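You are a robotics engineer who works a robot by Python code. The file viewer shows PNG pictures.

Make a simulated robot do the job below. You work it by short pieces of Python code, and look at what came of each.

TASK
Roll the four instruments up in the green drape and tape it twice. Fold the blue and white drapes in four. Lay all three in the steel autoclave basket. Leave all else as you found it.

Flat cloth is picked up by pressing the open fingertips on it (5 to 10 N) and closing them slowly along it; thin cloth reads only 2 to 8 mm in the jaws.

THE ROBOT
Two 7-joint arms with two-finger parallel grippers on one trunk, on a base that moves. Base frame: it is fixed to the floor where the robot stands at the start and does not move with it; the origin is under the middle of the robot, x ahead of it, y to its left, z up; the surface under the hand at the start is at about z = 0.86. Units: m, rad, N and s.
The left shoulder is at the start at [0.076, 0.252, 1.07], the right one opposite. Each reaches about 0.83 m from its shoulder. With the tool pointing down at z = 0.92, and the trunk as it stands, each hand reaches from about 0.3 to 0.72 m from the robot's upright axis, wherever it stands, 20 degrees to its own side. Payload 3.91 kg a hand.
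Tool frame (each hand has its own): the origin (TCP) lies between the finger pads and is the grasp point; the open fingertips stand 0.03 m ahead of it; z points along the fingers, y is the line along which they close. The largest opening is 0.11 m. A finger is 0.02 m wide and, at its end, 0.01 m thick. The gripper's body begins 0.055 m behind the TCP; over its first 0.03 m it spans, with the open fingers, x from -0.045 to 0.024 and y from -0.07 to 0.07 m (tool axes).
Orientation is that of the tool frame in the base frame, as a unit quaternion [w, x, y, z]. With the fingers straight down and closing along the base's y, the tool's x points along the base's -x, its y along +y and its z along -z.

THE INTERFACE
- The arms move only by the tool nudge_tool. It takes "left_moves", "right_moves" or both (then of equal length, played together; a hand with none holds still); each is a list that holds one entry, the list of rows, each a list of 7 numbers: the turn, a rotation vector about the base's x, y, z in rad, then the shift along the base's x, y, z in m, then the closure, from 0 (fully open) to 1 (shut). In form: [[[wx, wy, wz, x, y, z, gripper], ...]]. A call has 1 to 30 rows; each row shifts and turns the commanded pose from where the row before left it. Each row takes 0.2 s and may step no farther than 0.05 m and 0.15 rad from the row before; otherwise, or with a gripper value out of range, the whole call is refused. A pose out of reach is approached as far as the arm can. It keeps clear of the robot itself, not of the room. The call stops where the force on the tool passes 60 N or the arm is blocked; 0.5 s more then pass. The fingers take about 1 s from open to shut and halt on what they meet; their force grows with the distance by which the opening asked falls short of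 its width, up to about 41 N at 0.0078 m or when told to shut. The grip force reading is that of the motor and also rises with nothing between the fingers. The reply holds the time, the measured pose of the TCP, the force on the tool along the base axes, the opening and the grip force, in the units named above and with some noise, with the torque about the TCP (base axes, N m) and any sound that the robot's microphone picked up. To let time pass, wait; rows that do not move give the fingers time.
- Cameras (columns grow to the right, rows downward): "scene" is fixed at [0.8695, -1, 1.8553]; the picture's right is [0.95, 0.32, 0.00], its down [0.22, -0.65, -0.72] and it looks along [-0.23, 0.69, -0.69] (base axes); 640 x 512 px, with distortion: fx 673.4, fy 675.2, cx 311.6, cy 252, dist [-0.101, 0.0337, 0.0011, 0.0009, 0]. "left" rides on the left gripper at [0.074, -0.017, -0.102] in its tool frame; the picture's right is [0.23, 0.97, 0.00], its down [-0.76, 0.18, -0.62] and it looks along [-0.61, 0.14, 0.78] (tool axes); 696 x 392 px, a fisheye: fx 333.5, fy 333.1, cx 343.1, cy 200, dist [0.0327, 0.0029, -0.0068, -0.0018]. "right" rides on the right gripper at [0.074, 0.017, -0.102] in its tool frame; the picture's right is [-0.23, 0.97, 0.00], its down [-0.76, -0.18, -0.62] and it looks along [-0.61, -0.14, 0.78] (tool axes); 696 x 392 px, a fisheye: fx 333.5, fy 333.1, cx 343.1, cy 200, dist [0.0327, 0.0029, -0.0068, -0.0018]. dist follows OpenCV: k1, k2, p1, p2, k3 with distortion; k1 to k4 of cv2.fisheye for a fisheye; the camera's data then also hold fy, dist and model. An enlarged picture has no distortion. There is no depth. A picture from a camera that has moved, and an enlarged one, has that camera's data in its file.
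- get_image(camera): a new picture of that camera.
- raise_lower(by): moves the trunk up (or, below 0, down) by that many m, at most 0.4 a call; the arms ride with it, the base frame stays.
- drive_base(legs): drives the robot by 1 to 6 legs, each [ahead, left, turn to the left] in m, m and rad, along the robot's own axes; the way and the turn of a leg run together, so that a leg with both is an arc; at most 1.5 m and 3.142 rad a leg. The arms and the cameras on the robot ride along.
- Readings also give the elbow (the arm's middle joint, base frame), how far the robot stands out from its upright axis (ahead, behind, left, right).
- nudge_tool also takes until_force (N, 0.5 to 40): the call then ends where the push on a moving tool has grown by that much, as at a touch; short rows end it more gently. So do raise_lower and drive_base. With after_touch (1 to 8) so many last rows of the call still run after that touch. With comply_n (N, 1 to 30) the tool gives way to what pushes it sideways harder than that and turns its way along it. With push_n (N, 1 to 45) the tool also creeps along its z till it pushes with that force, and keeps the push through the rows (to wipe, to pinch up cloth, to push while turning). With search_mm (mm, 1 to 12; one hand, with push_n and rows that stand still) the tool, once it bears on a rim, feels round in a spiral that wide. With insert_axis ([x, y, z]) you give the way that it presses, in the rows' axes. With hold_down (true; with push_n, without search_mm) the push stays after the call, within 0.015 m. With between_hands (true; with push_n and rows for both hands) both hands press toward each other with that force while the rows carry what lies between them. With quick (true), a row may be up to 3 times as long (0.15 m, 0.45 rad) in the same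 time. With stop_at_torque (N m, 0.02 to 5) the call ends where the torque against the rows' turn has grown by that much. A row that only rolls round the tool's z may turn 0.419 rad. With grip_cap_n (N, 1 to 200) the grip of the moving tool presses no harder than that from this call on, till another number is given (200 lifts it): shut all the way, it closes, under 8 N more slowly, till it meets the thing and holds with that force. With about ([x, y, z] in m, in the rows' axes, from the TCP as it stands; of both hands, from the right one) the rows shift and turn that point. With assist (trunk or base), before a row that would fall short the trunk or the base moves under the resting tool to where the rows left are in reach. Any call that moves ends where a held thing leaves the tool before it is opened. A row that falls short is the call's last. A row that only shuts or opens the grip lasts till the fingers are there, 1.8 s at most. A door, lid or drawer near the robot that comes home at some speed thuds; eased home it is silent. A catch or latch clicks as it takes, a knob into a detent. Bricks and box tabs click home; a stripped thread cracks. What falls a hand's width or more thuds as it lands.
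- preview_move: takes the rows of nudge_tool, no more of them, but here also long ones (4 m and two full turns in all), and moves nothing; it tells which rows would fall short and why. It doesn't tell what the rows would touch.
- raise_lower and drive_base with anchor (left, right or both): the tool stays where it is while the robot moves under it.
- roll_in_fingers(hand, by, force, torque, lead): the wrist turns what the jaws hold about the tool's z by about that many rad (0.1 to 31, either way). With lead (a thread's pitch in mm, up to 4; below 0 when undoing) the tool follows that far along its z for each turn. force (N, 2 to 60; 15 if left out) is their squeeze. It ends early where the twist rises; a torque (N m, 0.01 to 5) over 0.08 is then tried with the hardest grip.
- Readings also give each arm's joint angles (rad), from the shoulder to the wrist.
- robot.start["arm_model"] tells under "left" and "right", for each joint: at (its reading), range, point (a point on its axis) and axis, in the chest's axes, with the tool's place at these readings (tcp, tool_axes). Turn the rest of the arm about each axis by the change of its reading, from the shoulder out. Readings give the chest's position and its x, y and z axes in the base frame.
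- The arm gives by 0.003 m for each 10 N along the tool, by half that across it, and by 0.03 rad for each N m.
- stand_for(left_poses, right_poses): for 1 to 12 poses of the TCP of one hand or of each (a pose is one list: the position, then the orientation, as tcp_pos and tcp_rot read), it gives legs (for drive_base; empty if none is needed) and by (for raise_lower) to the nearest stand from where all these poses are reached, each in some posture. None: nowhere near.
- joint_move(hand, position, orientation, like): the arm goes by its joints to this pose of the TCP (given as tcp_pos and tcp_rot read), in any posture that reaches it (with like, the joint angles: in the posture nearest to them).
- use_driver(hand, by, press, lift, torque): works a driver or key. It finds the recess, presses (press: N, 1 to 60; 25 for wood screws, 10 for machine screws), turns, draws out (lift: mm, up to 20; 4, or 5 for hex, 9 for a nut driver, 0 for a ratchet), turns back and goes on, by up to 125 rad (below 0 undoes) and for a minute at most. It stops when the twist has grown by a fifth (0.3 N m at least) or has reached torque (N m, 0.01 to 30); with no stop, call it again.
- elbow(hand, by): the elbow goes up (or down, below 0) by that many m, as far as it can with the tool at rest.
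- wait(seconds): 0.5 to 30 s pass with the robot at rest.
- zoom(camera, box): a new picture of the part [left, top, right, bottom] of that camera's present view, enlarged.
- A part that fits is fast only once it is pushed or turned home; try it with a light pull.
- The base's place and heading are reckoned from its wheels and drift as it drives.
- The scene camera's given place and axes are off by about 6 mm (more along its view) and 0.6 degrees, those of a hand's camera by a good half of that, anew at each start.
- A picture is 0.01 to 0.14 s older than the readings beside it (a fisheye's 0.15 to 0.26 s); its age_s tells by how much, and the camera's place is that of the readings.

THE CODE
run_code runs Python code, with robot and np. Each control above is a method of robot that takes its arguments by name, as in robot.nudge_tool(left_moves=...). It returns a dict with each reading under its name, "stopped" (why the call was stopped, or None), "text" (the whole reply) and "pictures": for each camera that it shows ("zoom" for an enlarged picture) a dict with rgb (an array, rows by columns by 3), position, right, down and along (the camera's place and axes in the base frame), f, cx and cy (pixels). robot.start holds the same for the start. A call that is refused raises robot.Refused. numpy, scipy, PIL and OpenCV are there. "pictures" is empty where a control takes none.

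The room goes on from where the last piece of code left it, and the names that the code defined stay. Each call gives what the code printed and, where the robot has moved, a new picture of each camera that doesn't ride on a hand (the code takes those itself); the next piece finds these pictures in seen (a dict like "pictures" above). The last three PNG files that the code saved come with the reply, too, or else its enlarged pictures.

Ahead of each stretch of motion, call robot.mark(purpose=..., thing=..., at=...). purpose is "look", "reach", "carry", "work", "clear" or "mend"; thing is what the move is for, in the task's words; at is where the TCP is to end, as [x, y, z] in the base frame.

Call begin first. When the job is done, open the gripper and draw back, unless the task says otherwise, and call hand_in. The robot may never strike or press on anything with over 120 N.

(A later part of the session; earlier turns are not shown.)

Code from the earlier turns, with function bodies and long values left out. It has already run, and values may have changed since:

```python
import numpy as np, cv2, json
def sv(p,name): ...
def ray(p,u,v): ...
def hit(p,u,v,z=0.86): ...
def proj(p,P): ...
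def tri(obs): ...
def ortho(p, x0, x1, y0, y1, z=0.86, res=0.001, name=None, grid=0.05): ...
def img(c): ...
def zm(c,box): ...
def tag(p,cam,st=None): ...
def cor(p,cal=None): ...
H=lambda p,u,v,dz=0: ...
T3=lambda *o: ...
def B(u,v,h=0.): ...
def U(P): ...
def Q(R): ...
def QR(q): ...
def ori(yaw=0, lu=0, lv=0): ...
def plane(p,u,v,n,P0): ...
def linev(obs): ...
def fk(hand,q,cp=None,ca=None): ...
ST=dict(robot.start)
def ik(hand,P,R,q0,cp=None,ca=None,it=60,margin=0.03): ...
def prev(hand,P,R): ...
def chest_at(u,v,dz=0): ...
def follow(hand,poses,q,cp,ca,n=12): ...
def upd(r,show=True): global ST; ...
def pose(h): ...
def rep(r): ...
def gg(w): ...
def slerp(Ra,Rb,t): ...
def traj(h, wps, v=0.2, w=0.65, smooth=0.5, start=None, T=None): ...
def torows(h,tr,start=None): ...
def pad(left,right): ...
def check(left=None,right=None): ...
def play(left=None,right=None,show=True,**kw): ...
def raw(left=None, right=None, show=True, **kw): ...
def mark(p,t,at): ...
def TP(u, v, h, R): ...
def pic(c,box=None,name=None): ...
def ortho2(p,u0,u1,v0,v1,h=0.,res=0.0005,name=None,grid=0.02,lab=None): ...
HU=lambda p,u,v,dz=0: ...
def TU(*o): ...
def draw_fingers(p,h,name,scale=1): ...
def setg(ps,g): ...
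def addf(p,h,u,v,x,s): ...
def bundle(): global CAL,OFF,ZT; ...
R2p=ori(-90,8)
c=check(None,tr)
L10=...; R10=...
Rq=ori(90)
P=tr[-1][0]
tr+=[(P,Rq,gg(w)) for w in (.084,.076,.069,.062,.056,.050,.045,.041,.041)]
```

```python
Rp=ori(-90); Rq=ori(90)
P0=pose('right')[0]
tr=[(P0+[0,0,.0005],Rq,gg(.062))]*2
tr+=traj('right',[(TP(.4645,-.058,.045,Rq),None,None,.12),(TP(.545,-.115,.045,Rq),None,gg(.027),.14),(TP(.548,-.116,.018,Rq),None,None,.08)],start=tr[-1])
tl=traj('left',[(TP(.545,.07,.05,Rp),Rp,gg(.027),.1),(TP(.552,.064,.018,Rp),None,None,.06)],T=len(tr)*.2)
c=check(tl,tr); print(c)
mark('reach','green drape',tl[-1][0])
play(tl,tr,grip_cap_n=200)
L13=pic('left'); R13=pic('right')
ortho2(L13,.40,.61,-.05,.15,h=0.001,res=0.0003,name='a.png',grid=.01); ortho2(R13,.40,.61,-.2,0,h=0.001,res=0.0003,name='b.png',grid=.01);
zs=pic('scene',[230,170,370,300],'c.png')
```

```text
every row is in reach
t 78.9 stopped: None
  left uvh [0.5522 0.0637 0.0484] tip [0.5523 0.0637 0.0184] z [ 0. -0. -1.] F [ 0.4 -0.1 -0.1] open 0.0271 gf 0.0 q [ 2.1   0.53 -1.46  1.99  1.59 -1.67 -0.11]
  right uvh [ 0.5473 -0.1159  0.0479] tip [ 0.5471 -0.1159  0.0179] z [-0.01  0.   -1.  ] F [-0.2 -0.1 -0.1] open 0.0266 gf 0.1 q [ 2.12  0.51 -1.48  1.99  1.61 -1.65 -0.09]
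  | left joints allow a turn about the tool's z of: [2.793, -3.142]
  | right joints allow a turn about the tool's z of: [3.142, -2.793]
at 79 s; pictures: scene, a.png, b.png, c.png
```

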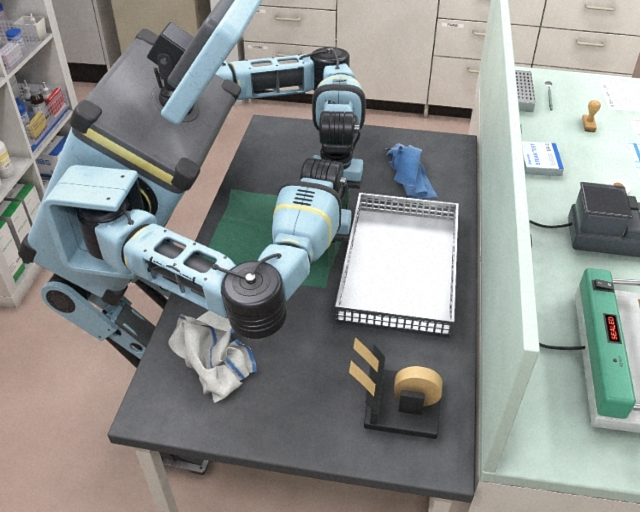

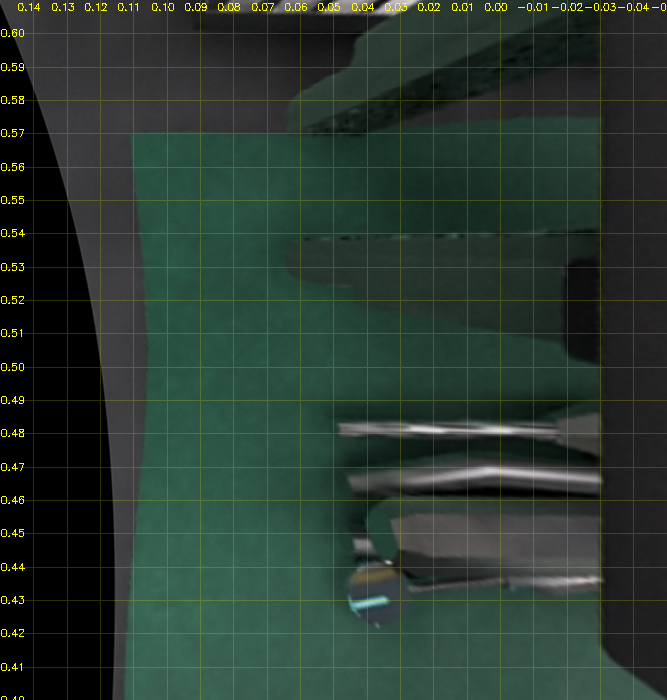

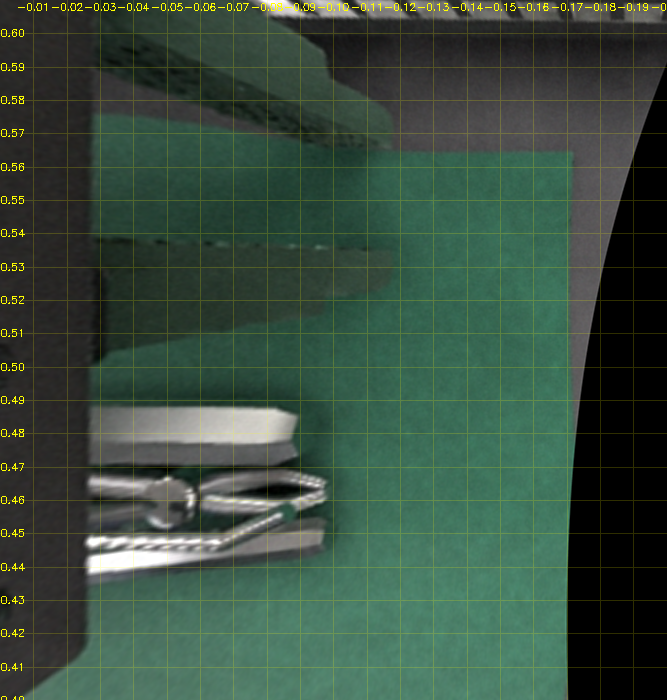

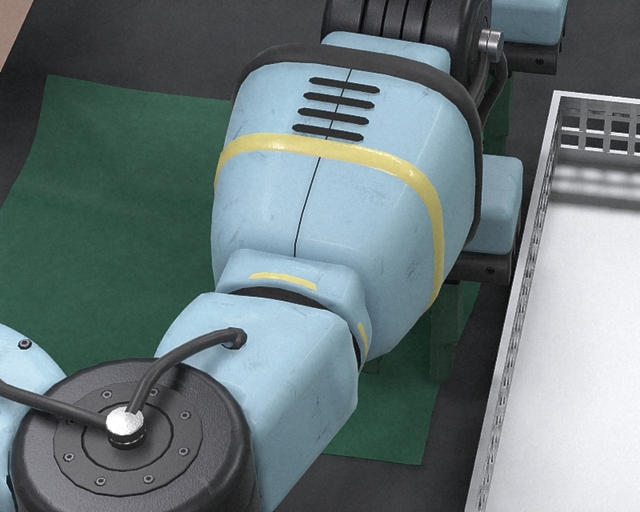

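```python
tl=traj('left',[(TP(.552,.064,.005,Rp),Rp,None,.04)],smooth=.3); tr=traj('right',[(TP(.5473,-.116,.005,Rq),Rq,None,.04)],smooth=.3)
play(tl,tr,show=False)
g0=gg(.027)
rows=[[0,0,0,0,0,0,g0]]*5+[[0,0,0,-.002,0,0,gg(w)] for w in(.023,.019,.015)]+[[0,0,0,-.003,0,0,1],[0,0,0,-.002,0,0,1],[0,0,0,0,0,0,1]]
mark('work','green drape (pinch its edge)',TP(.541,.064,.002,Rp))
r=raw(left=rows,right=rows,push_n=7)
L14=pic('left',[220,40,470,270],'a.png'); R14=pic('right',[220,40,470,270],'b.png')
```

```text
t 82.6 stopped: None
  left uvh [0.5409 0.0638 0.033 ] tip [0.541  0.0637 0.003 ] z [ 0. -0. -1.] F [1.4 0.2 6.5] open 0.0066 gf 10.7 q [ 2.07  0.54 -1.47  2.04  1.55 -1.65 -0.08]
  right uvh [ 0.537  -0.1155  0.0319] tip [ 0.5372 -0.1155  0.0019] z [ 0.01  0.   -1.  ] F [ 1.4 -0.3  7.3] open 0.0013 gf 41.3 q [ 2.09  0.52 -1.5   2.04  1.56 -1.63 -0.05]
  | left joints allow a turn about the tool's z of: [2.793, -3.142]
  | right joints allow a turn about the tool's z of: [2.967, -2.793]
at 83 s; pictures: scene, a.png, b.png
```

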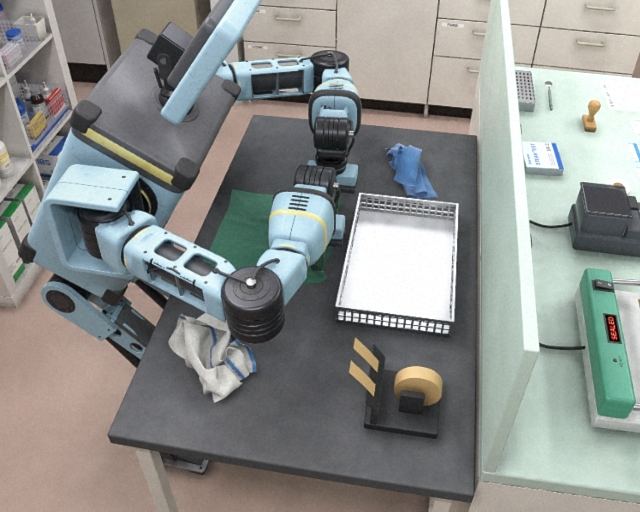

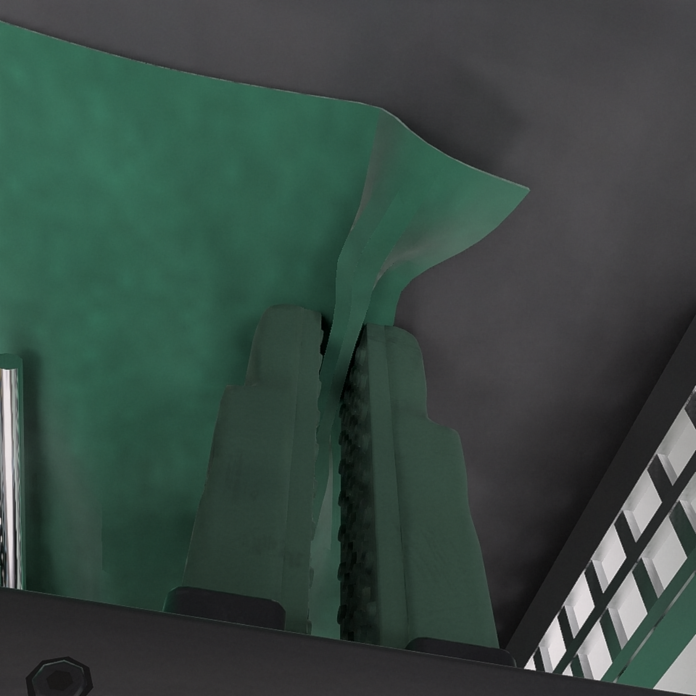

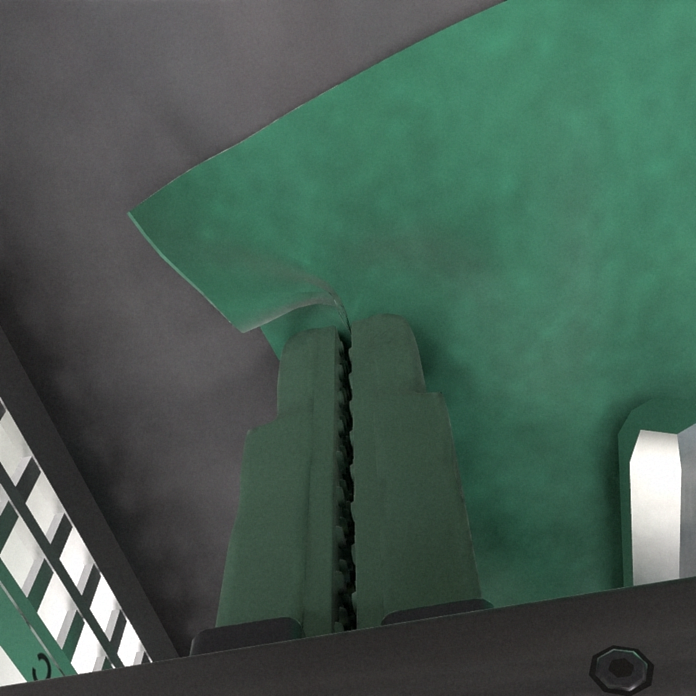

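```python
tl=traj('left',[(TP(.538,.064,.012,Rp),Rp,1,.02),(TP(.528,.064,.028,Rp),None,1,.04)],smooth=.3); tr=traj('right',[(TP(.535,-.116,.012,Rq),Rq,1,.02),(TP(.526,-.116,.028,Rq),None,1,.04)],smooth=.3)
mark('work','green drape (fold edge over the instruments)',tl[-1][0])
play(tl,tr)
L15=pic('left',name='a.png'); R15=pic('right',name='b.png'); zs=pic('scene',[260,220,360,300],'c.png')
```

```text
t 84.3 stopped: None
  left uvh [0.5277 0.0639 0.0544] tip [0.5274 0.0637 0.0244] z [-0.01 -0.01 -1.  ] F [ 0.3 -0.7 -0.5] open 0.0066 gf 10.2 q [ 2.09  0.55 -1.44  2.07  1.61 -1.68 -0.03]
  right uvh [ 0.5257 -0.117   0.0553] tip [ 0.5256 -0.117   0.0253] z [-0.  0. -1.] F [-0.1  0.6 -0.3] open 0.0013 gf 41.1 q [ 2.12  0.52 -1.46  2.07  1.62 -1.67 -0.03]
  | left joints allow a turn about the tool's z of: [2.967, -2.967]
  | right joints allow a turn about the tool's z of: [2.967, -2.967]
at 84 s; pictures: scene, a.png, b.png, c.png
```

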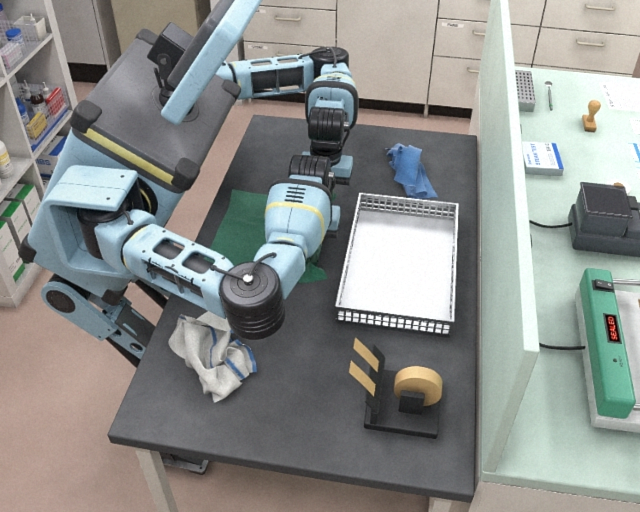

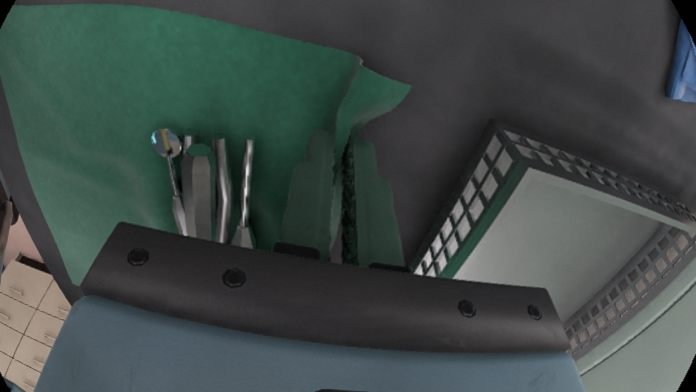

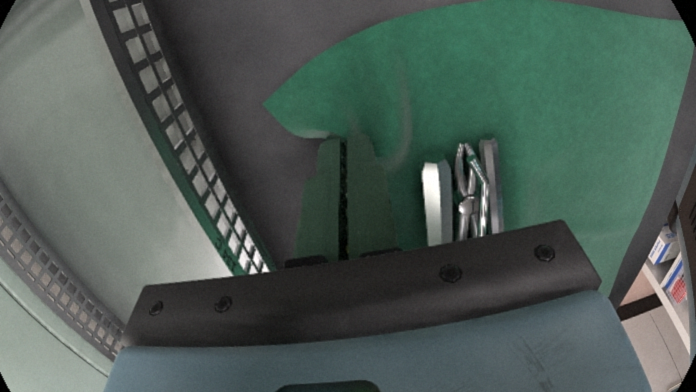

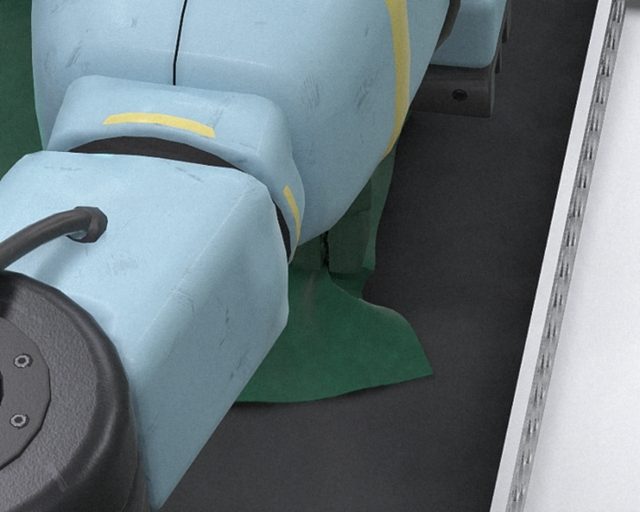

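```python
mark('work','green drape (make room to roll)',pose('left')[0])
r=upd(robot.drive_base(legs=[[-0.18,0,0]],anchor='both'))
print(ST['robot x, y, heading'],ST['chest position'])
L16=pic('left',name='a.png'); R16=pic('right',name='b.png')
for nm,p0,p1,uv0 in [('L',L15,L16,(493,120)),('R',R15,R16,(100,0))]: pass
def reg(p0,p1,box,h):
    A=cv2.cvtColor(ortho2(p0,*box,h=h,res=.0005,grid=0),cv2.COLOR_RGB2GRAY).astype(np.float32)
    Bm=cv2.cvtColor(ortho2(p1,*box,h=h,res=.0005,grid=0),cv2.COLOR_RGB2GRAY).astype(np.float32)
    (dx,dy),s=cv2.phaseCorrelate(A,Bm,cv2.createHanningWindow(A.shape[::-1],cv2.CV_32F)); return round(-dy*.0005,4),round(-dx*.0005,4),round(s,2)
print(reg(L15,L16,(.58,.68,0.02,.15),.05),reg(R15,R16,(.58,.66,-.2,-.08),.04))
```

```text
t 88.4 stopped: None
  left uvh [0.529  0.064  0.0552] tip [0.5288 0.0639 0.0252] z [-0. -0. -1.] F [-0.1 -0.4 -0.6] open 0.0066 gf 10.6 q [ 2.11  0.32 -1.44  1.3   1.53 -1.68 -0.6 ]
  right uvh [ 0.5268 -0.1159  0.0553] tip [ 0.5268 -0.116   0.0253] z [-0.   -0.01 -1.  ] F [-0.3  0.1 -0.1] open 0.0013 gf 40.6 q [ 2.12  0.3  -1.47  1.3   1.54 -1.67 -0.59]
[-0.0608, -0.0391, 0.144] [-0.0056, -0.0314, 1.0821]
(-0.0, 0.0007, 0.59) (-0.0013, -0.0009, 0.51)
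at 88 s; pictures: scene, a.png, b.png
```

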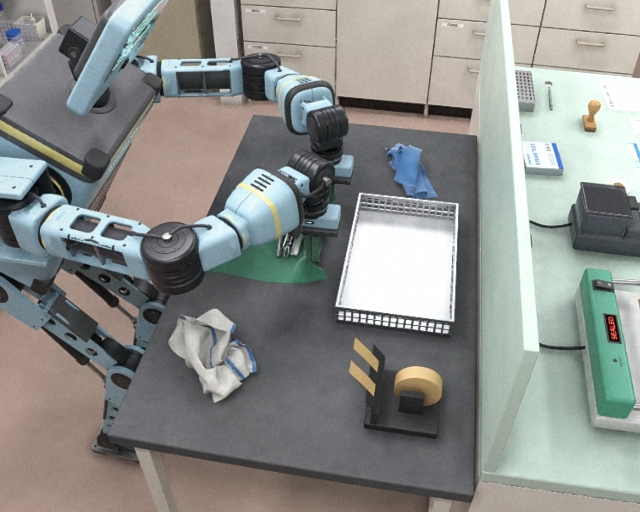

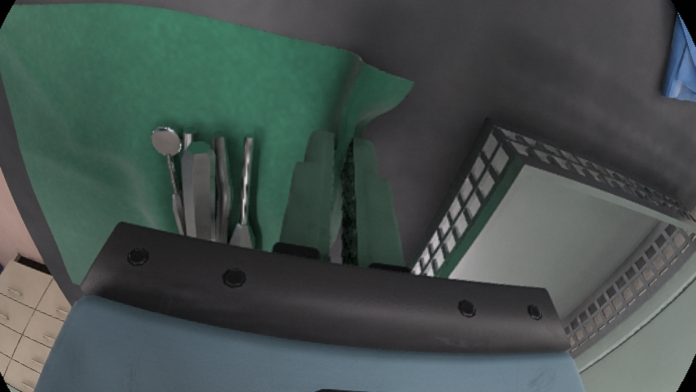

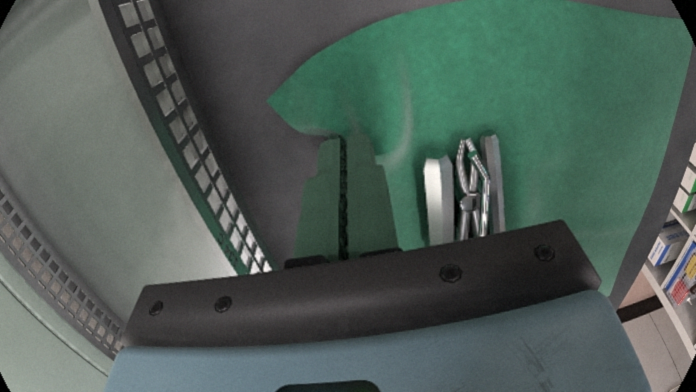

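```python
def both(wps,vl=.064,vr=-.116,v=.05,g=1,smooth=.4,w=.5):
    tl=traj('left',[(TP(u,vl,h,ori(-90,l)),ori(-90,l),g) for u,h,l in wps],v=v,smooth=smooth,w=w)
    tr=traj('right',[(TP(u,vr,h,ori(90,l)),ori(90,l),g) for u,h,l in wps],v=v,smooth=smooth,w=w,T=len(tl)*.2)
    return tl,tr
tl,tr=both([(.512,.046,10),(.485,.056,25),(.452,.054,40)])
mark('work','green drape (fold edge over the instruments)',tl[-1][0])
play(tl,tr)
L17=pic('left',name='a.png'); R17=pic('right',name='b.png'); zs=pic('scene',[230,200,350,300],'c.png')
```

```text
t 91.5 stopped: None
  left uvh [0.4333 0.0638 0.0763] tip [0.4525 0.0639 0.0533] z [ 0.64  0.   -0.77] F [0.2 0.5 0.6] open 0.0066 gf 9.9 q [ 2.14  0.56 -1.56  2.21  0.9  -1.63  0.05]
  right uvh [ 0.4327 -0.116   0.0767] tip [ 0.452  -0.116   0.0537] z [ 0.64 -0.   -0.77] F [ 0.2  0.2 -0.3] open 0.0013 gf 41.3 q [ 2.17  0.53 -1.59  2.19  0.91 -1.62  0.08]
  | left joints allow a turn about the tool's z of: [3.491, -3.316]
  | right joints allow a turn about the tool's z of: [3.316, -3.491]
at 92 s; pictures: scene, a.png, b.png, c.png
```

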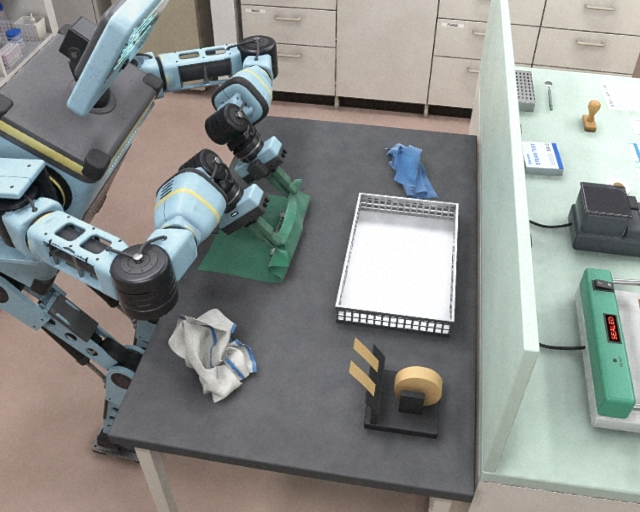

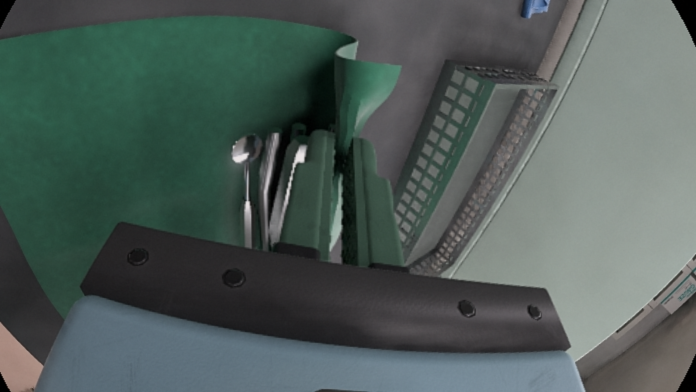

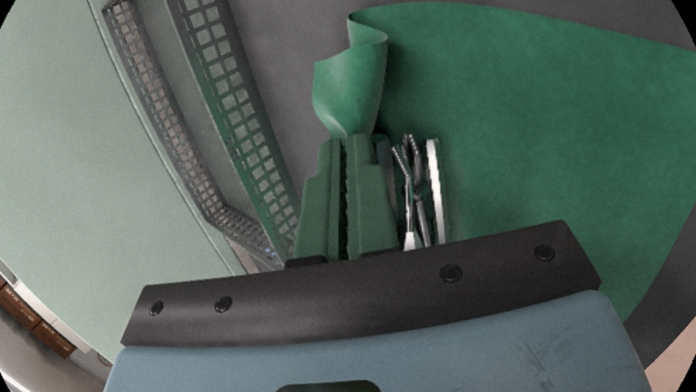

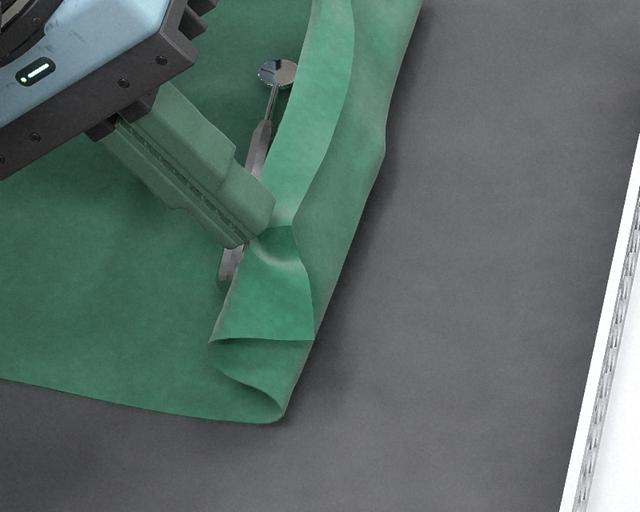

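```python
tl,tr=both([(.43,.045,42),(.413,.032,42)],v=.035)
mark('work','green drape (fold edge over the instruments)',tl[-1][0])
play(tl,tr)
L18=pic('left',name='a.png'); R18=pic('right',name='b.png'); zs=pic('scene',[200,190,330,300],'c.png')
```

```text
t 93.8 stopped: None
  left uvh [0.3927 0.064  0.0542] tip [0.4128 0.064  0.0319] z [ 0.67 -0.   -0.74] F [-0.   0.5  0.5] open 0.0066 gf 10.1 q [ 2.1   0.55 -1.62  2.35  0.79 -1.7   0.19]
  right uvh [ 0.3929 -0.1159  0.0539] tip [ 0.4129 -0.1158  0.0316] z [ 0.67  0.   -0.74] F [ 0.   0.3 -0.1] open 0.0013 gf 40.7 q [ 2.12  0.52 -1.64  2.33  0.81 -1.7   0.22]
  | left joints allow a turn about the tool's z of: [3.84, -3.142]
  | right joints allow a turn about the tool's z of: [3.142, -3.84]
at 94 s; pictures: scene, a.png, b.png, c.png
```

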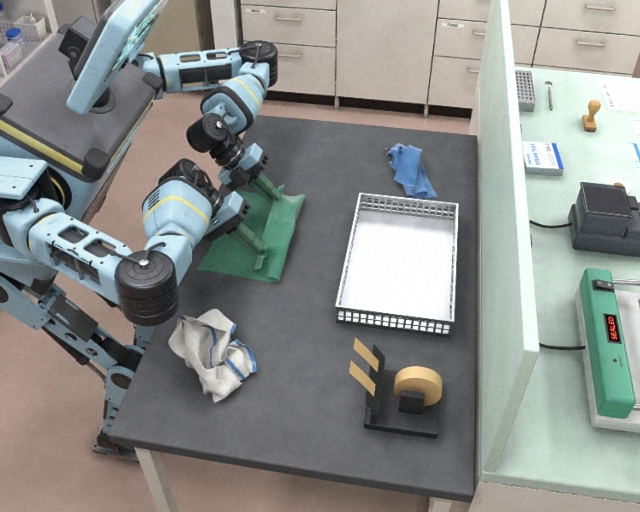

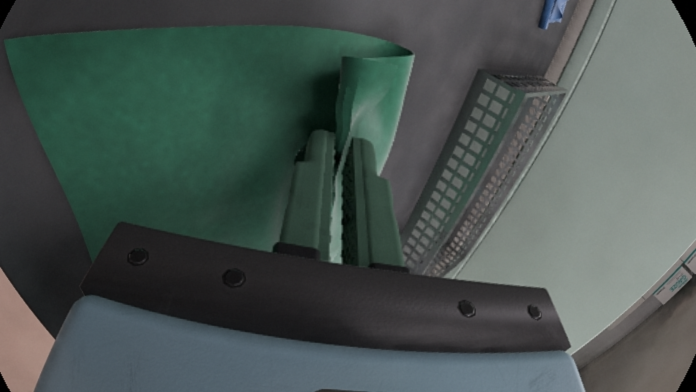

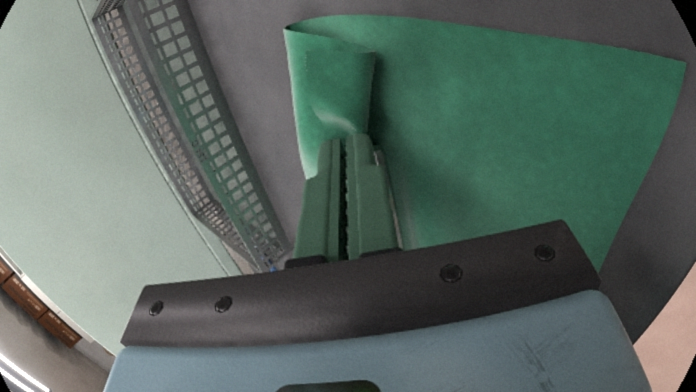

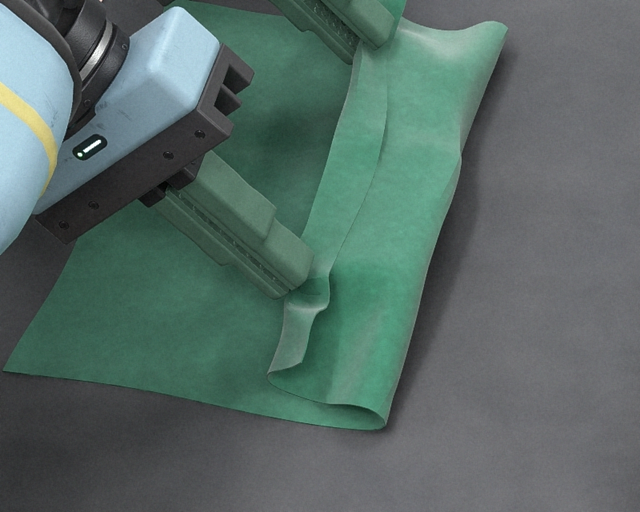

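```python
za=pic('right',[330,110,450,260],'a.png'); zb2=pic('left',[250,110,370,260],'b.png')
print('fold R',TU((R18,285,30),(zs,388,420)),'fold L',TU((L18,414,53),(zs,506,30)))
print('fold mid',HU(zs,430,260,.012),HU(zs,461,160,.012))
print('near corners',HU(R18,686,62,.001),HU(L18,5,39,.001),HU(zs,3,371,.001))
print('mirror end',HU(R18,377,155,.006))
```

```text
fold R (array([ 0.4686, -0.17  ,  0.0051]), array([0.0012, 0.0012])) fold L (array([0.4717, 0.1056, 0.0125]), array([0.0008, 0.0008]))
fold mid [ 0.4679 -0.0696  0.012 ] [0.4683 0.0027 0.012 ]
near corners [ 0.2892 -0.1651  0.001 ] [0.2922 0.1179 0.001 ] [ 0.2883 -0.1627  0.001 ]
mirror end [ 0.4208 -0.099   0.006 ]
at 94 s; pictures: a.png, b.png
```

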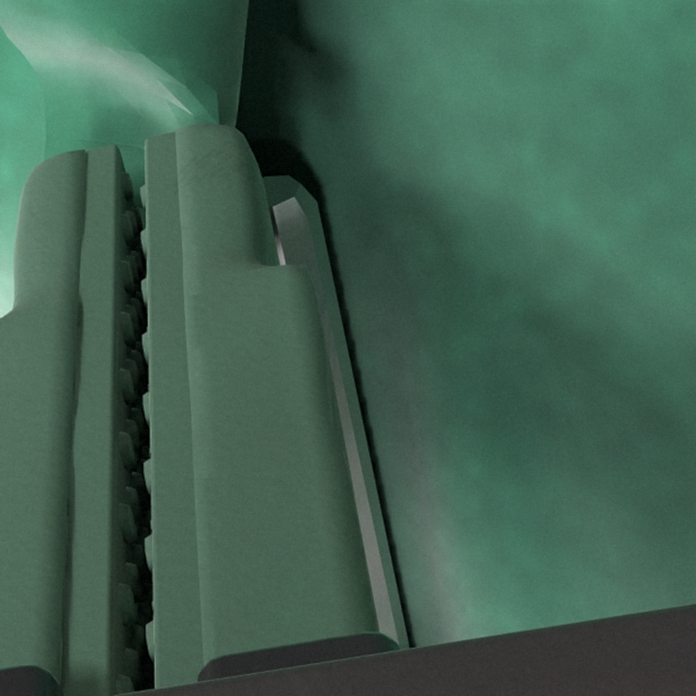

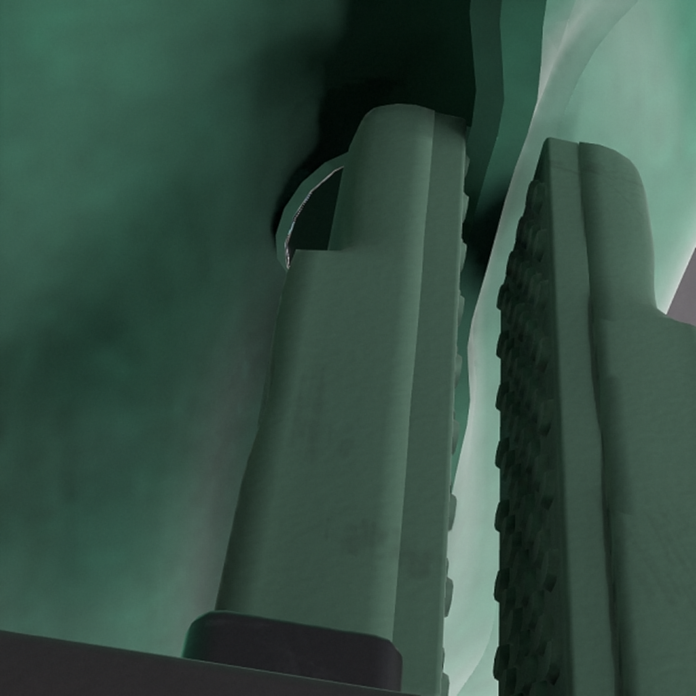

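```python
tl,tr=both([(.408,.02,38)],v=.03,smooth=.3)
tl+=[(tl[-1][0]+[0,0,.0003],tl[-1][1],gg(.018)),(tl[-1][0]+[0,0,.0006],tl[-1][1],gg(.018))]; tr+=[(tr[-1][0]+[0,0,.0003],tr[-1][1],gg(.018)),(tr[-1][0]+[0,0,.0006],tr[-1][1],gg(.018))]
tl+=traj('left',[(TP(.385,.064,.036,ori(-90,38)),None,None,.05),(TP(.375,.066,.07,ori(-90,20)),ori(-90,20),gg(.05),.08)],start=tl[-1],smooth=.3)
tr+=traj('right',[(TP(.385,-.116,.036,ori(90,38)),None,None,.05),(TP(.375,-.118,.07,ori(90,20)),ori(90,20),gg(.05),.08)],start=tr[-1],smooth=.3)
mark('clear','green drape',tl[-1][0])
play(tl,tr)
L19=pic('left',name='a.png'); R19=pic('right',name='b.png'); zs=pic('scene',[200,190,330,300],'c.png')
```

```text
t 97.4 stopped: None
  left uvh [0.3643 0.0666 0.0991] tip [0.3745 0.0664 0.0709] z [ 0.34 -0.01 -0.94] F [ 0.2  0.5 -0.1] open 0.0497 gf 0.0 q [ 2.17  0.56 -1.39  2.23  1.37 -1.73  0.07]
  right uvh [ 0.3648 -0.1179  0.099 ] tip [ 0.375  -0.118   0.0708] z [ 0.34 -0.   -0.94] F [-0.  -0.2 -0.3] open 0.0504 gf 0.1 q [ 2.18  0.52 -1.42  2.21  1.38 -1.73  0.08]
  | left joints allow a turn about the tool's z of: [2.967, -2.967]
  | right joints allow a turn about the tool's z of: [2.967, -3.142]
at 97 s; pictures: scene, a.png, b.png, c.png
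```

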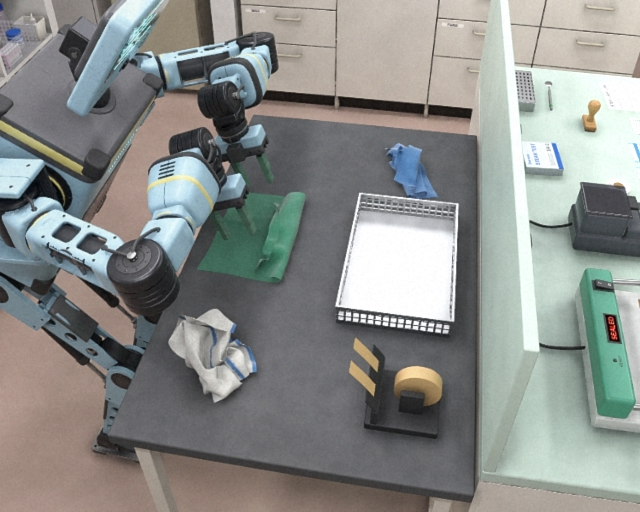

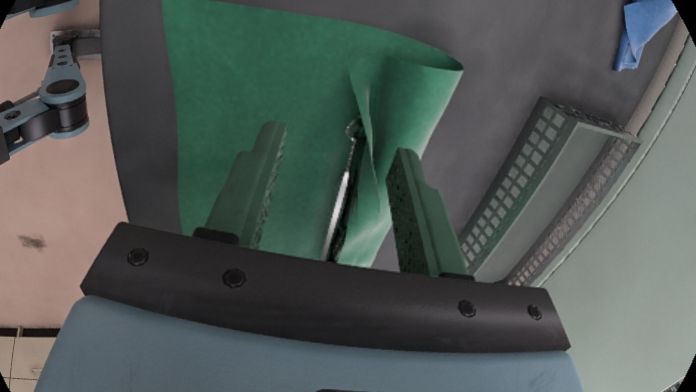

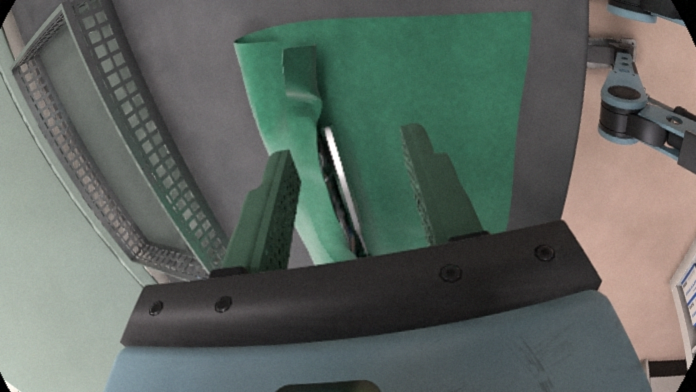

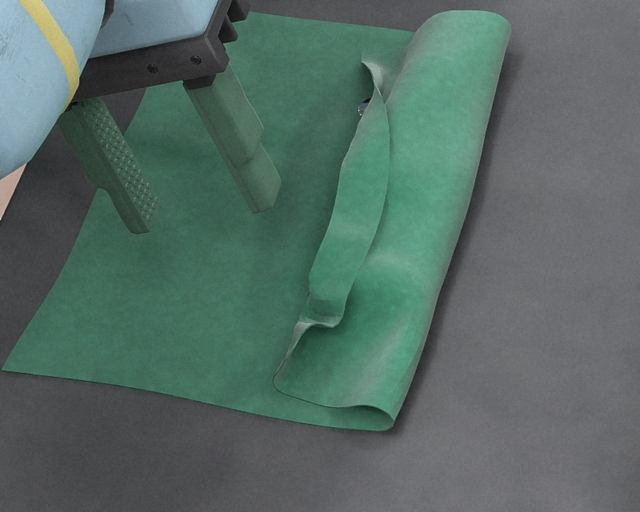

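```python
za=pic('right',[220,20,420,270],'a.png'); zb2=pic('left',[290,30,480,280],'b.png'); zc=pic('scene',[245,185,320,290],'c.png')
print(za['rgb'].shape,zb2['rgb'].shape,zc['rgb'].shape)
```

```text
(696, 696, 3) (696, 696, 3) (512, 640, 3)
at 97 s; pictures: a.png, b.png, c.png
```

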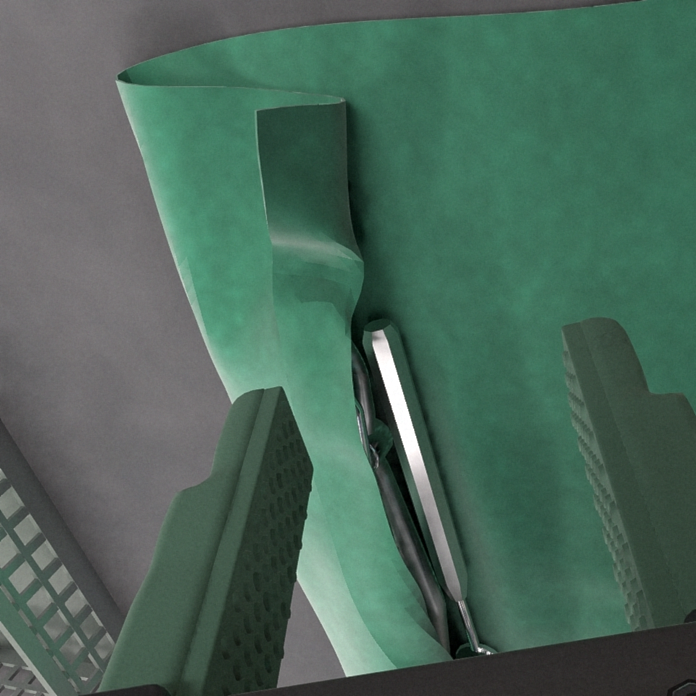

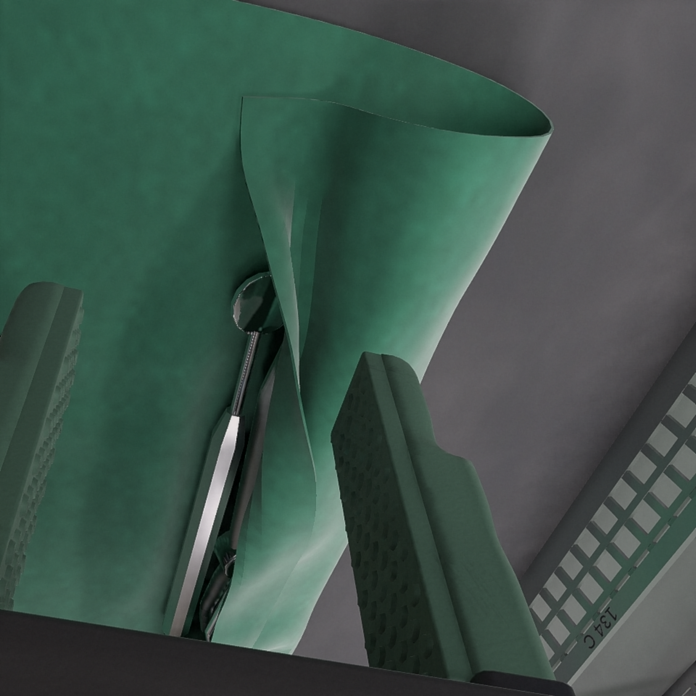

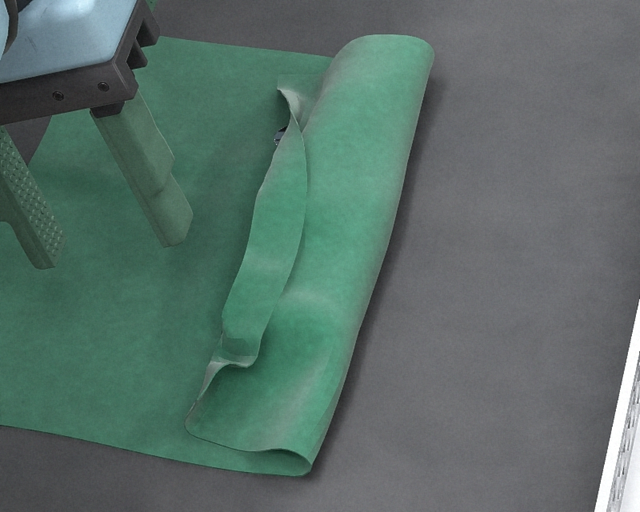

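```python
def curve(pa,A,pb,Bp,n=60):
    Bp=np.array(Bp,float); t=np.linspace(0,len(Bp)-1,n*len(Bp)//4+2); S=np.stack([np.interp(t,range(len(Bp)),Bp[:,i]) for i in(0,1)],1)
    cb=cor(pb); rb=[ray(cb,*s) for s in S]; ca=cor(pa)
    for a in A:
        o,d=ray(ca,*a); e=np.array([(ob-o)@np.cross(d,db)/np.linalg.norm(np.cross(d,db)) for ob,db in rb])
        i=np.argmin(abs(e)); X,er=tri([(ca,*a),(cb,*S[i])]); print(a,S[i].round(),U(X).round(4),'err %.4f'%er[0])
print('free edge, scene x left')
curve(zc,[(278,75),(298,120),(306,170),(306,215),(298,255),(280,295)],zb2,[(242,97),(241,150),(256,210),(275,275),(294,360),(308,440),(316,490),(312,530),(298,590)])
print('free edge, scene x right')
curve(zc,[(306,215),(298,255),(280,295),(262,340),(256,360),(212,365)],za,[(256,111),(262,180),(272,250),(273,330),(281,390),(320,520),(345,600),(385,665)])
print('crease')
curve(zc,[(257,200),(243,260),(224,315),(221,335)],za,[(346,102),(350,200),(362,265),(352,320),(352,370),(356,420),(372,480),(392,550),(425,620),(448,655)])
print('mirror',TU((za,476,650),(zb2,252,302)),TU((za,380,335),(zb2,175,640)),HU(za,378,325,.006),HU(zb2,234,302,.004))
print('rear',HU(zc,360,330,.012),HU(zc,403,200,.012),HU(za,195,330,.012),HU(zb2,440,335,.012))
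```

```text
free edge, scene x left
(278, 75) [242.  97.] [ 0.3988  0.0936 -0.0003] err 0.0000
(298, 120) [242.  97.] [ 0.4087  0.0878 -0.0226] err 0.0001
(306, 170) [311. 534.] [ 0.4378 -0.0154  0.0361] err 0.0000
(306, 215) [299. 586.] [ 0.4436 -0.0427  0.0335] err 0.0000
(298, 255) [298. 590.] [ 0.4468 -0.0565  0.0242] err 0.0045
(280, 295) [298. 590.] [ 0.4474 -0.0692  0.0148] err 0.0113
free edge, scene x right
(306, 215) [330. 550.] [ 0.4427 -0.0394  0.0308] err 0.0003
(298, 255) [310. 487.] [ 0.4437 -0.0614  0.0266] err 0.0005
(280, 295) [285. 404.] [ 0.4416 -0.0896  0.0268] err 0.0003
(262, 340) [273. 317.] [ 0.4386 -0.1134  0.0217] err 0.0001
(256, 360) [272. 280.] [ 0.4377 -0.1217  0.0175] err 0.0000
(212, 365) [268. 219.] [ 0.4237 -0.1415  0.031 ] err 0.0000
crease
(257, 200) [401. 569.] [ 0.4192 -0.0347  0.0322] err 0.0001
(243, 260) [368. 463.] [ 0.4209 -0.0712  0.0285] err 0.0000
(224, 315) [352. 358.] [ 0.4189 -0.1009  0.0223] err 0.0001
(221, 335) [352. 322.] [ 0.4189 -0.1083  0.017 ] err 0.0000
mirror (array([ 0.4188,  0.0399, -0.0016]), array([0.0019, 0.0019])) (array([ 0.4191, -0.0984,  0.0067]), array([0.0011, 0.0011])) [ 0.418  -0.1013  0.006 ] [0.4084 0.0432 0.004 ]
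rear [ 0.477 -0.09   0.012] [ 0.4791 -0.0014  0.012 ] [ 0.4734 -0.1063  0.012 ] [0.4733 0.0402 0.012 ]
at 97 s; pictures: none, as the robot has not moved
```

```python
def curve(pa,A,pb,Bp,n=60):
    Bp=np.array(Bp,float); t=np.linspace(0,len(Bp)-1,n*len(Bp)//4+2); S=np.stack([np.interp(t,range(len(Bp)),Bp[:,i]) for i in(0,1)],1)
    cb=cor(pb); rb=[ray(cb,*s) for s in S]; ca=cor(pa)
    for a in A:
        o,d=ray(ca,*a); e=np.array([(ob-o)@np.cross(d,db)/np.linalg.norm(np.cross(d,db)) for ob,db in rb])
        ii=[i for i in range(len(e)-1) if e[i]*e[i+1]<=0] or [np.argmin(abs(e))]
        for i in ii:
            X,er=tri([(ca,*a),(cb,*S[i])]); print(a,S[i].round(),U(X).round(4),'err %.4f'%er[0])
zd=pic('scene',[265,188,310,230],'a.png')
curve(zc,[(279,76),(278,88),(288,100),(297,115),(302,135),(306,160),(307,185)],zb2,[(242,97),(241,150),(256,210),(275,275),(294,360),(308,440),(316,490),(312,530),(298,590)])
print(TU((za,256,111),(zc,207,370)),TU((za,346,101),(zc,186,428)))
for h in(0,.01,.02,.03): print(h,HU(zb2,242,97,h),HU(zb2,256,210,h),HU(zb2,280,300,h),HU(zb2,300,400,h))
```

```text
(279, 76) [242.  97.] [ 0.3991  0.0935 -0.0009] err 0.0001
(278, 88) [241. 144.] [0.4011 0.0833 0.0001] err 0.0001
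(278, 88) [245. 168.] [0.4022 0.079  0.0036] err 0.0000
(278, 88) [315. 504.] [0.419  0.0161 0.0561] err 0.0001
(288, 100) [242. 103.] [ 0.4041  0.0892 -0.0117] err 0.0000
(288, 100) [287. 330.] [0.4152 0.0468 0.0238] err 0.0000
(288, 100) [298. 384.] [0.4179 0.0364 0.0325] err 0.0000
(297, 115) [242.  97.] [ 0.4079  0.0885 -0.0203] err 0.0004
(302, 135) [242. 109.] [ 0.4116  0.0832 -0.0279] err 0.0000
(302, 135) [274. 271.] [ 0.4199  0.0509 -0.0002] err 0.0000
(302, 135) [308. 440.] [0.4289 0.0157 0.0299] err 0.0000
(306, 160) [314. 514.] [ 0.4362 -0.0077  0.0354] err 0.0001
(307, 185) [308. 548.] [ 0.44   -0.0235  0.0344] err 0.0001
(array([ 0.4208, -0.1589,  0.0363]), array([0.0076, 0.0076])) (array([ 0.4124, -0.1554,  0.0033]), array([0.0017, 0.0017]))
0 [0.3986 0.0936 0.    ] [0.4097 0.0674 0.    ] [0.4243 0.0424 0.    ] [0.442  0.0079 0.    ]
0.01 [0.3942 0.0963 0.01  ] [0.4047 0.0715 0.01  ] [0.4185 0.0477 0.01  ] [0.4353 0.0151 0.01  ]
0.02 [0.3898 0.0989 0.02  ] [0.3997 0.0755 0.02  ] [0.4127 0.0531 0.02  ] [0.4285 0.0223 0.02  ]
0.03 [0.3854 0.1015 0.03  ] [0.3947 0.0795 0.03  ] [0.407  0.0584 0.03  ] [0.4218 0.0295 0.03  ]
at 97 s; pictures: a.png
```

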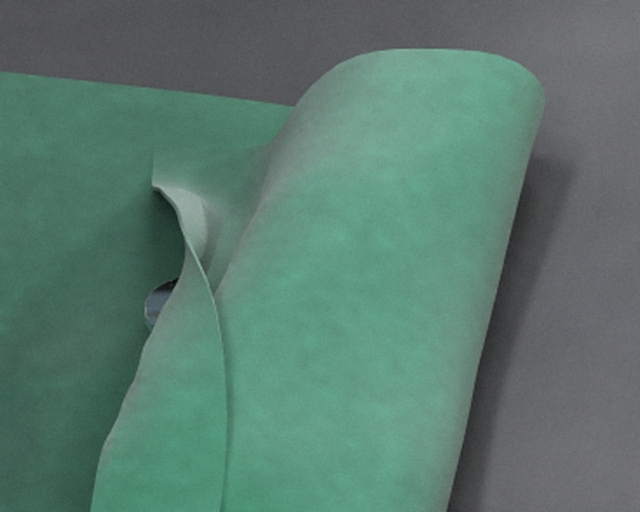

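```python
Rl=ori(-90,10); Rr=ori(90,0)
tl=traj('left',[(TP(.410,.046,.06,Rl),Rl,gg(.022),.08),(TP(.414,.045,.04,Rl),None,None,.05)],smooth=.4)
tr=traj('right',[(TP(.419,-.147,.06,Rr),Rr,gg(.03),.08),(TP(.420,-.148,.042,Rr),None,None,.05)],smooth=.4)
mark('mend','green drape (turn its hem down)',tl[-1][0])
play(tl,tr)
L20=pic('left',[230,10,470,250]); draw_fingers(L20,'left','a.png'); R20=pic('right',[230,10,470,250]); draw_fingers(R20,'right','b.png'); zs=pic('scene',[235,185,330,300],'c.png')
```

```text
t 99.5 stopped: None
  left uvh [0.4094 0.0452 0.0688] tip [0.4148 0.0453 0.0393] z [ 0.18  0.   -0.98] F [ 0.2 -0.  -0.1] open 0.0218 gf 0.1 q [ 2.1   0.47 -1.42  1.95  1.42 -1.69 -0.12]
  right uvh [ 0.4199 -0.1479  0.071 ] tip [ 0.4201 -0.1479  0.041 ] z [ 0.01 -0.   -1.  ] F [-0.2  0.  -0.5] open 0.0315 gf 0.0 q [ 2.11  0.55 -1.42  1.84  1.59 -1.71 -0.28]
  | left joints allow a turn about the tool's z of: [2.793, -3.142]
  | right joints allow a turn about the tool's z of: [3.316, -2.618]
at 99 s; pictures: scene, a.png, b.png, c.png
```

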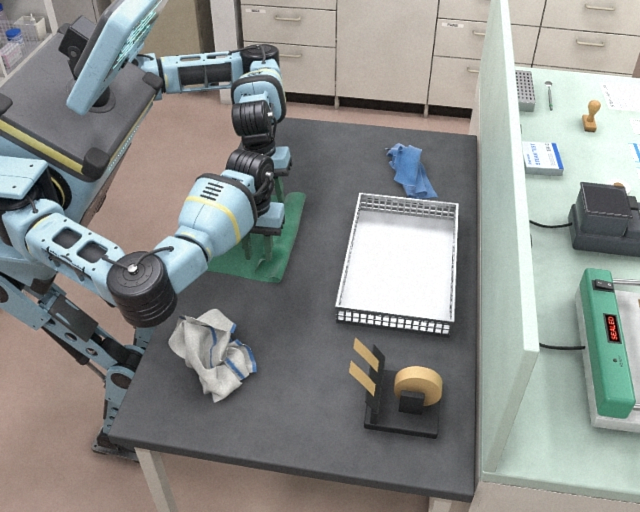

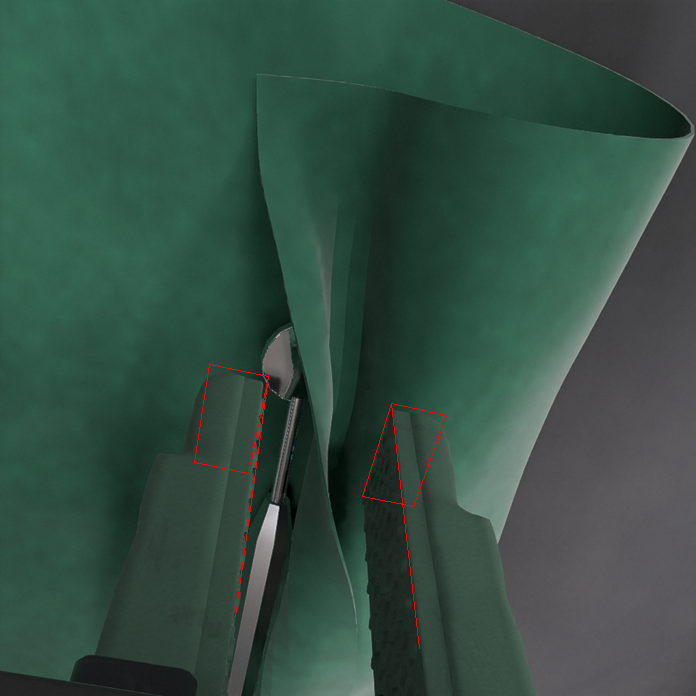

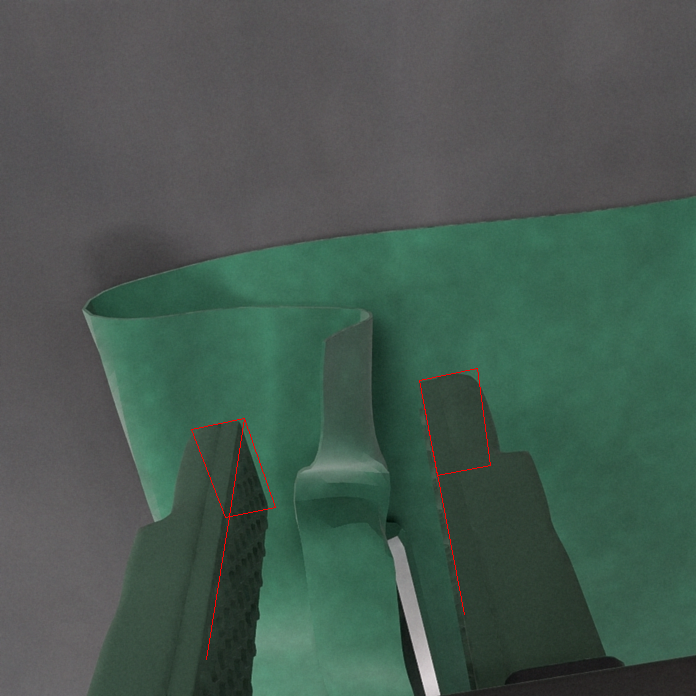

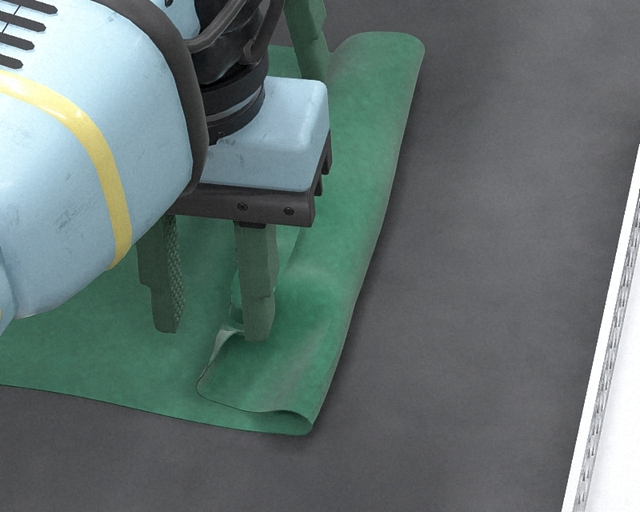

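```python
print('R corner',TU((R20,326,341),(za,256,111)),'base',TU((R20,371,314),(za,346,101)))
curve(R20,[(324,380),(323,420),(315,458),(298,480)],za,[(256,111),(262,180),(272,250),(273,330),(281,390),(320,520)])
print('L corner',TU((L20,257,74),(zb2,242,97)))
curve(L20,[(275,250),(291,325),(310,410),(326,480),(338,540),(354,600)],zb2,[(242,97),(241,150),(256,210),(275,275),(294,360),(308,440),(316,490),(312,530),(298,590)])
print('mirror neck',TU((L20,277,504),(zb2,235,416)),TU((L20,296,398),(zb2,253,333)))
```

```text
R corner (array([ 0.4197, -0.1629,  0.0276]), array([0., 0.])) base (array([ 0.4117, -0.1562,  0.0025]), array([0.0003, 0.0003]))
(324, 380) [259. 149.] [ 0.4219 -0.1555  0.0278] err 0.0001
(323, 420) [263. 187.] [ 0.4239 -0.1476  0.0283] err 0.0002
(315, 458) [268. 225.] [ 0.428  -0.138   0.0255] err 0.0003
(298, 480) [272. 253.] [ 0.4342 -0.129   0.0186] err 0.0001
L corner (array([ 0.4002,  0.0928, -0.0036]), array([0.0001, 0.0001]))
(275, 250) [260. 225.] [0.4066 0.0678 0.0107] err 0.0003
(291, 325) [276. 280.] [0.4106 0.0575 0.019 ] err 0.0004
(310, 410) [291. 345.] [0.4159 0.044  0.0265] err 0.0001
(326, 480) [300. 393.] [0.4218 0.0304 0.029 ] err 0.0005
(338, 540) [308. 440.] [0.4262 0.0186 0.0337] err 0.0001
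(354, 600) [315. 484.] [0.4336 0.0027 0.0343] err 0.0002
mirror neck (array([0.4204, 0.0028, 0.0011]), array([0.0002, 0.0002])) (array([ 0.4199,  0.0307, -0.0018]), array([0.0002, 0.0002]))
at 99 s; pictures: none, as the robot has not moved
```

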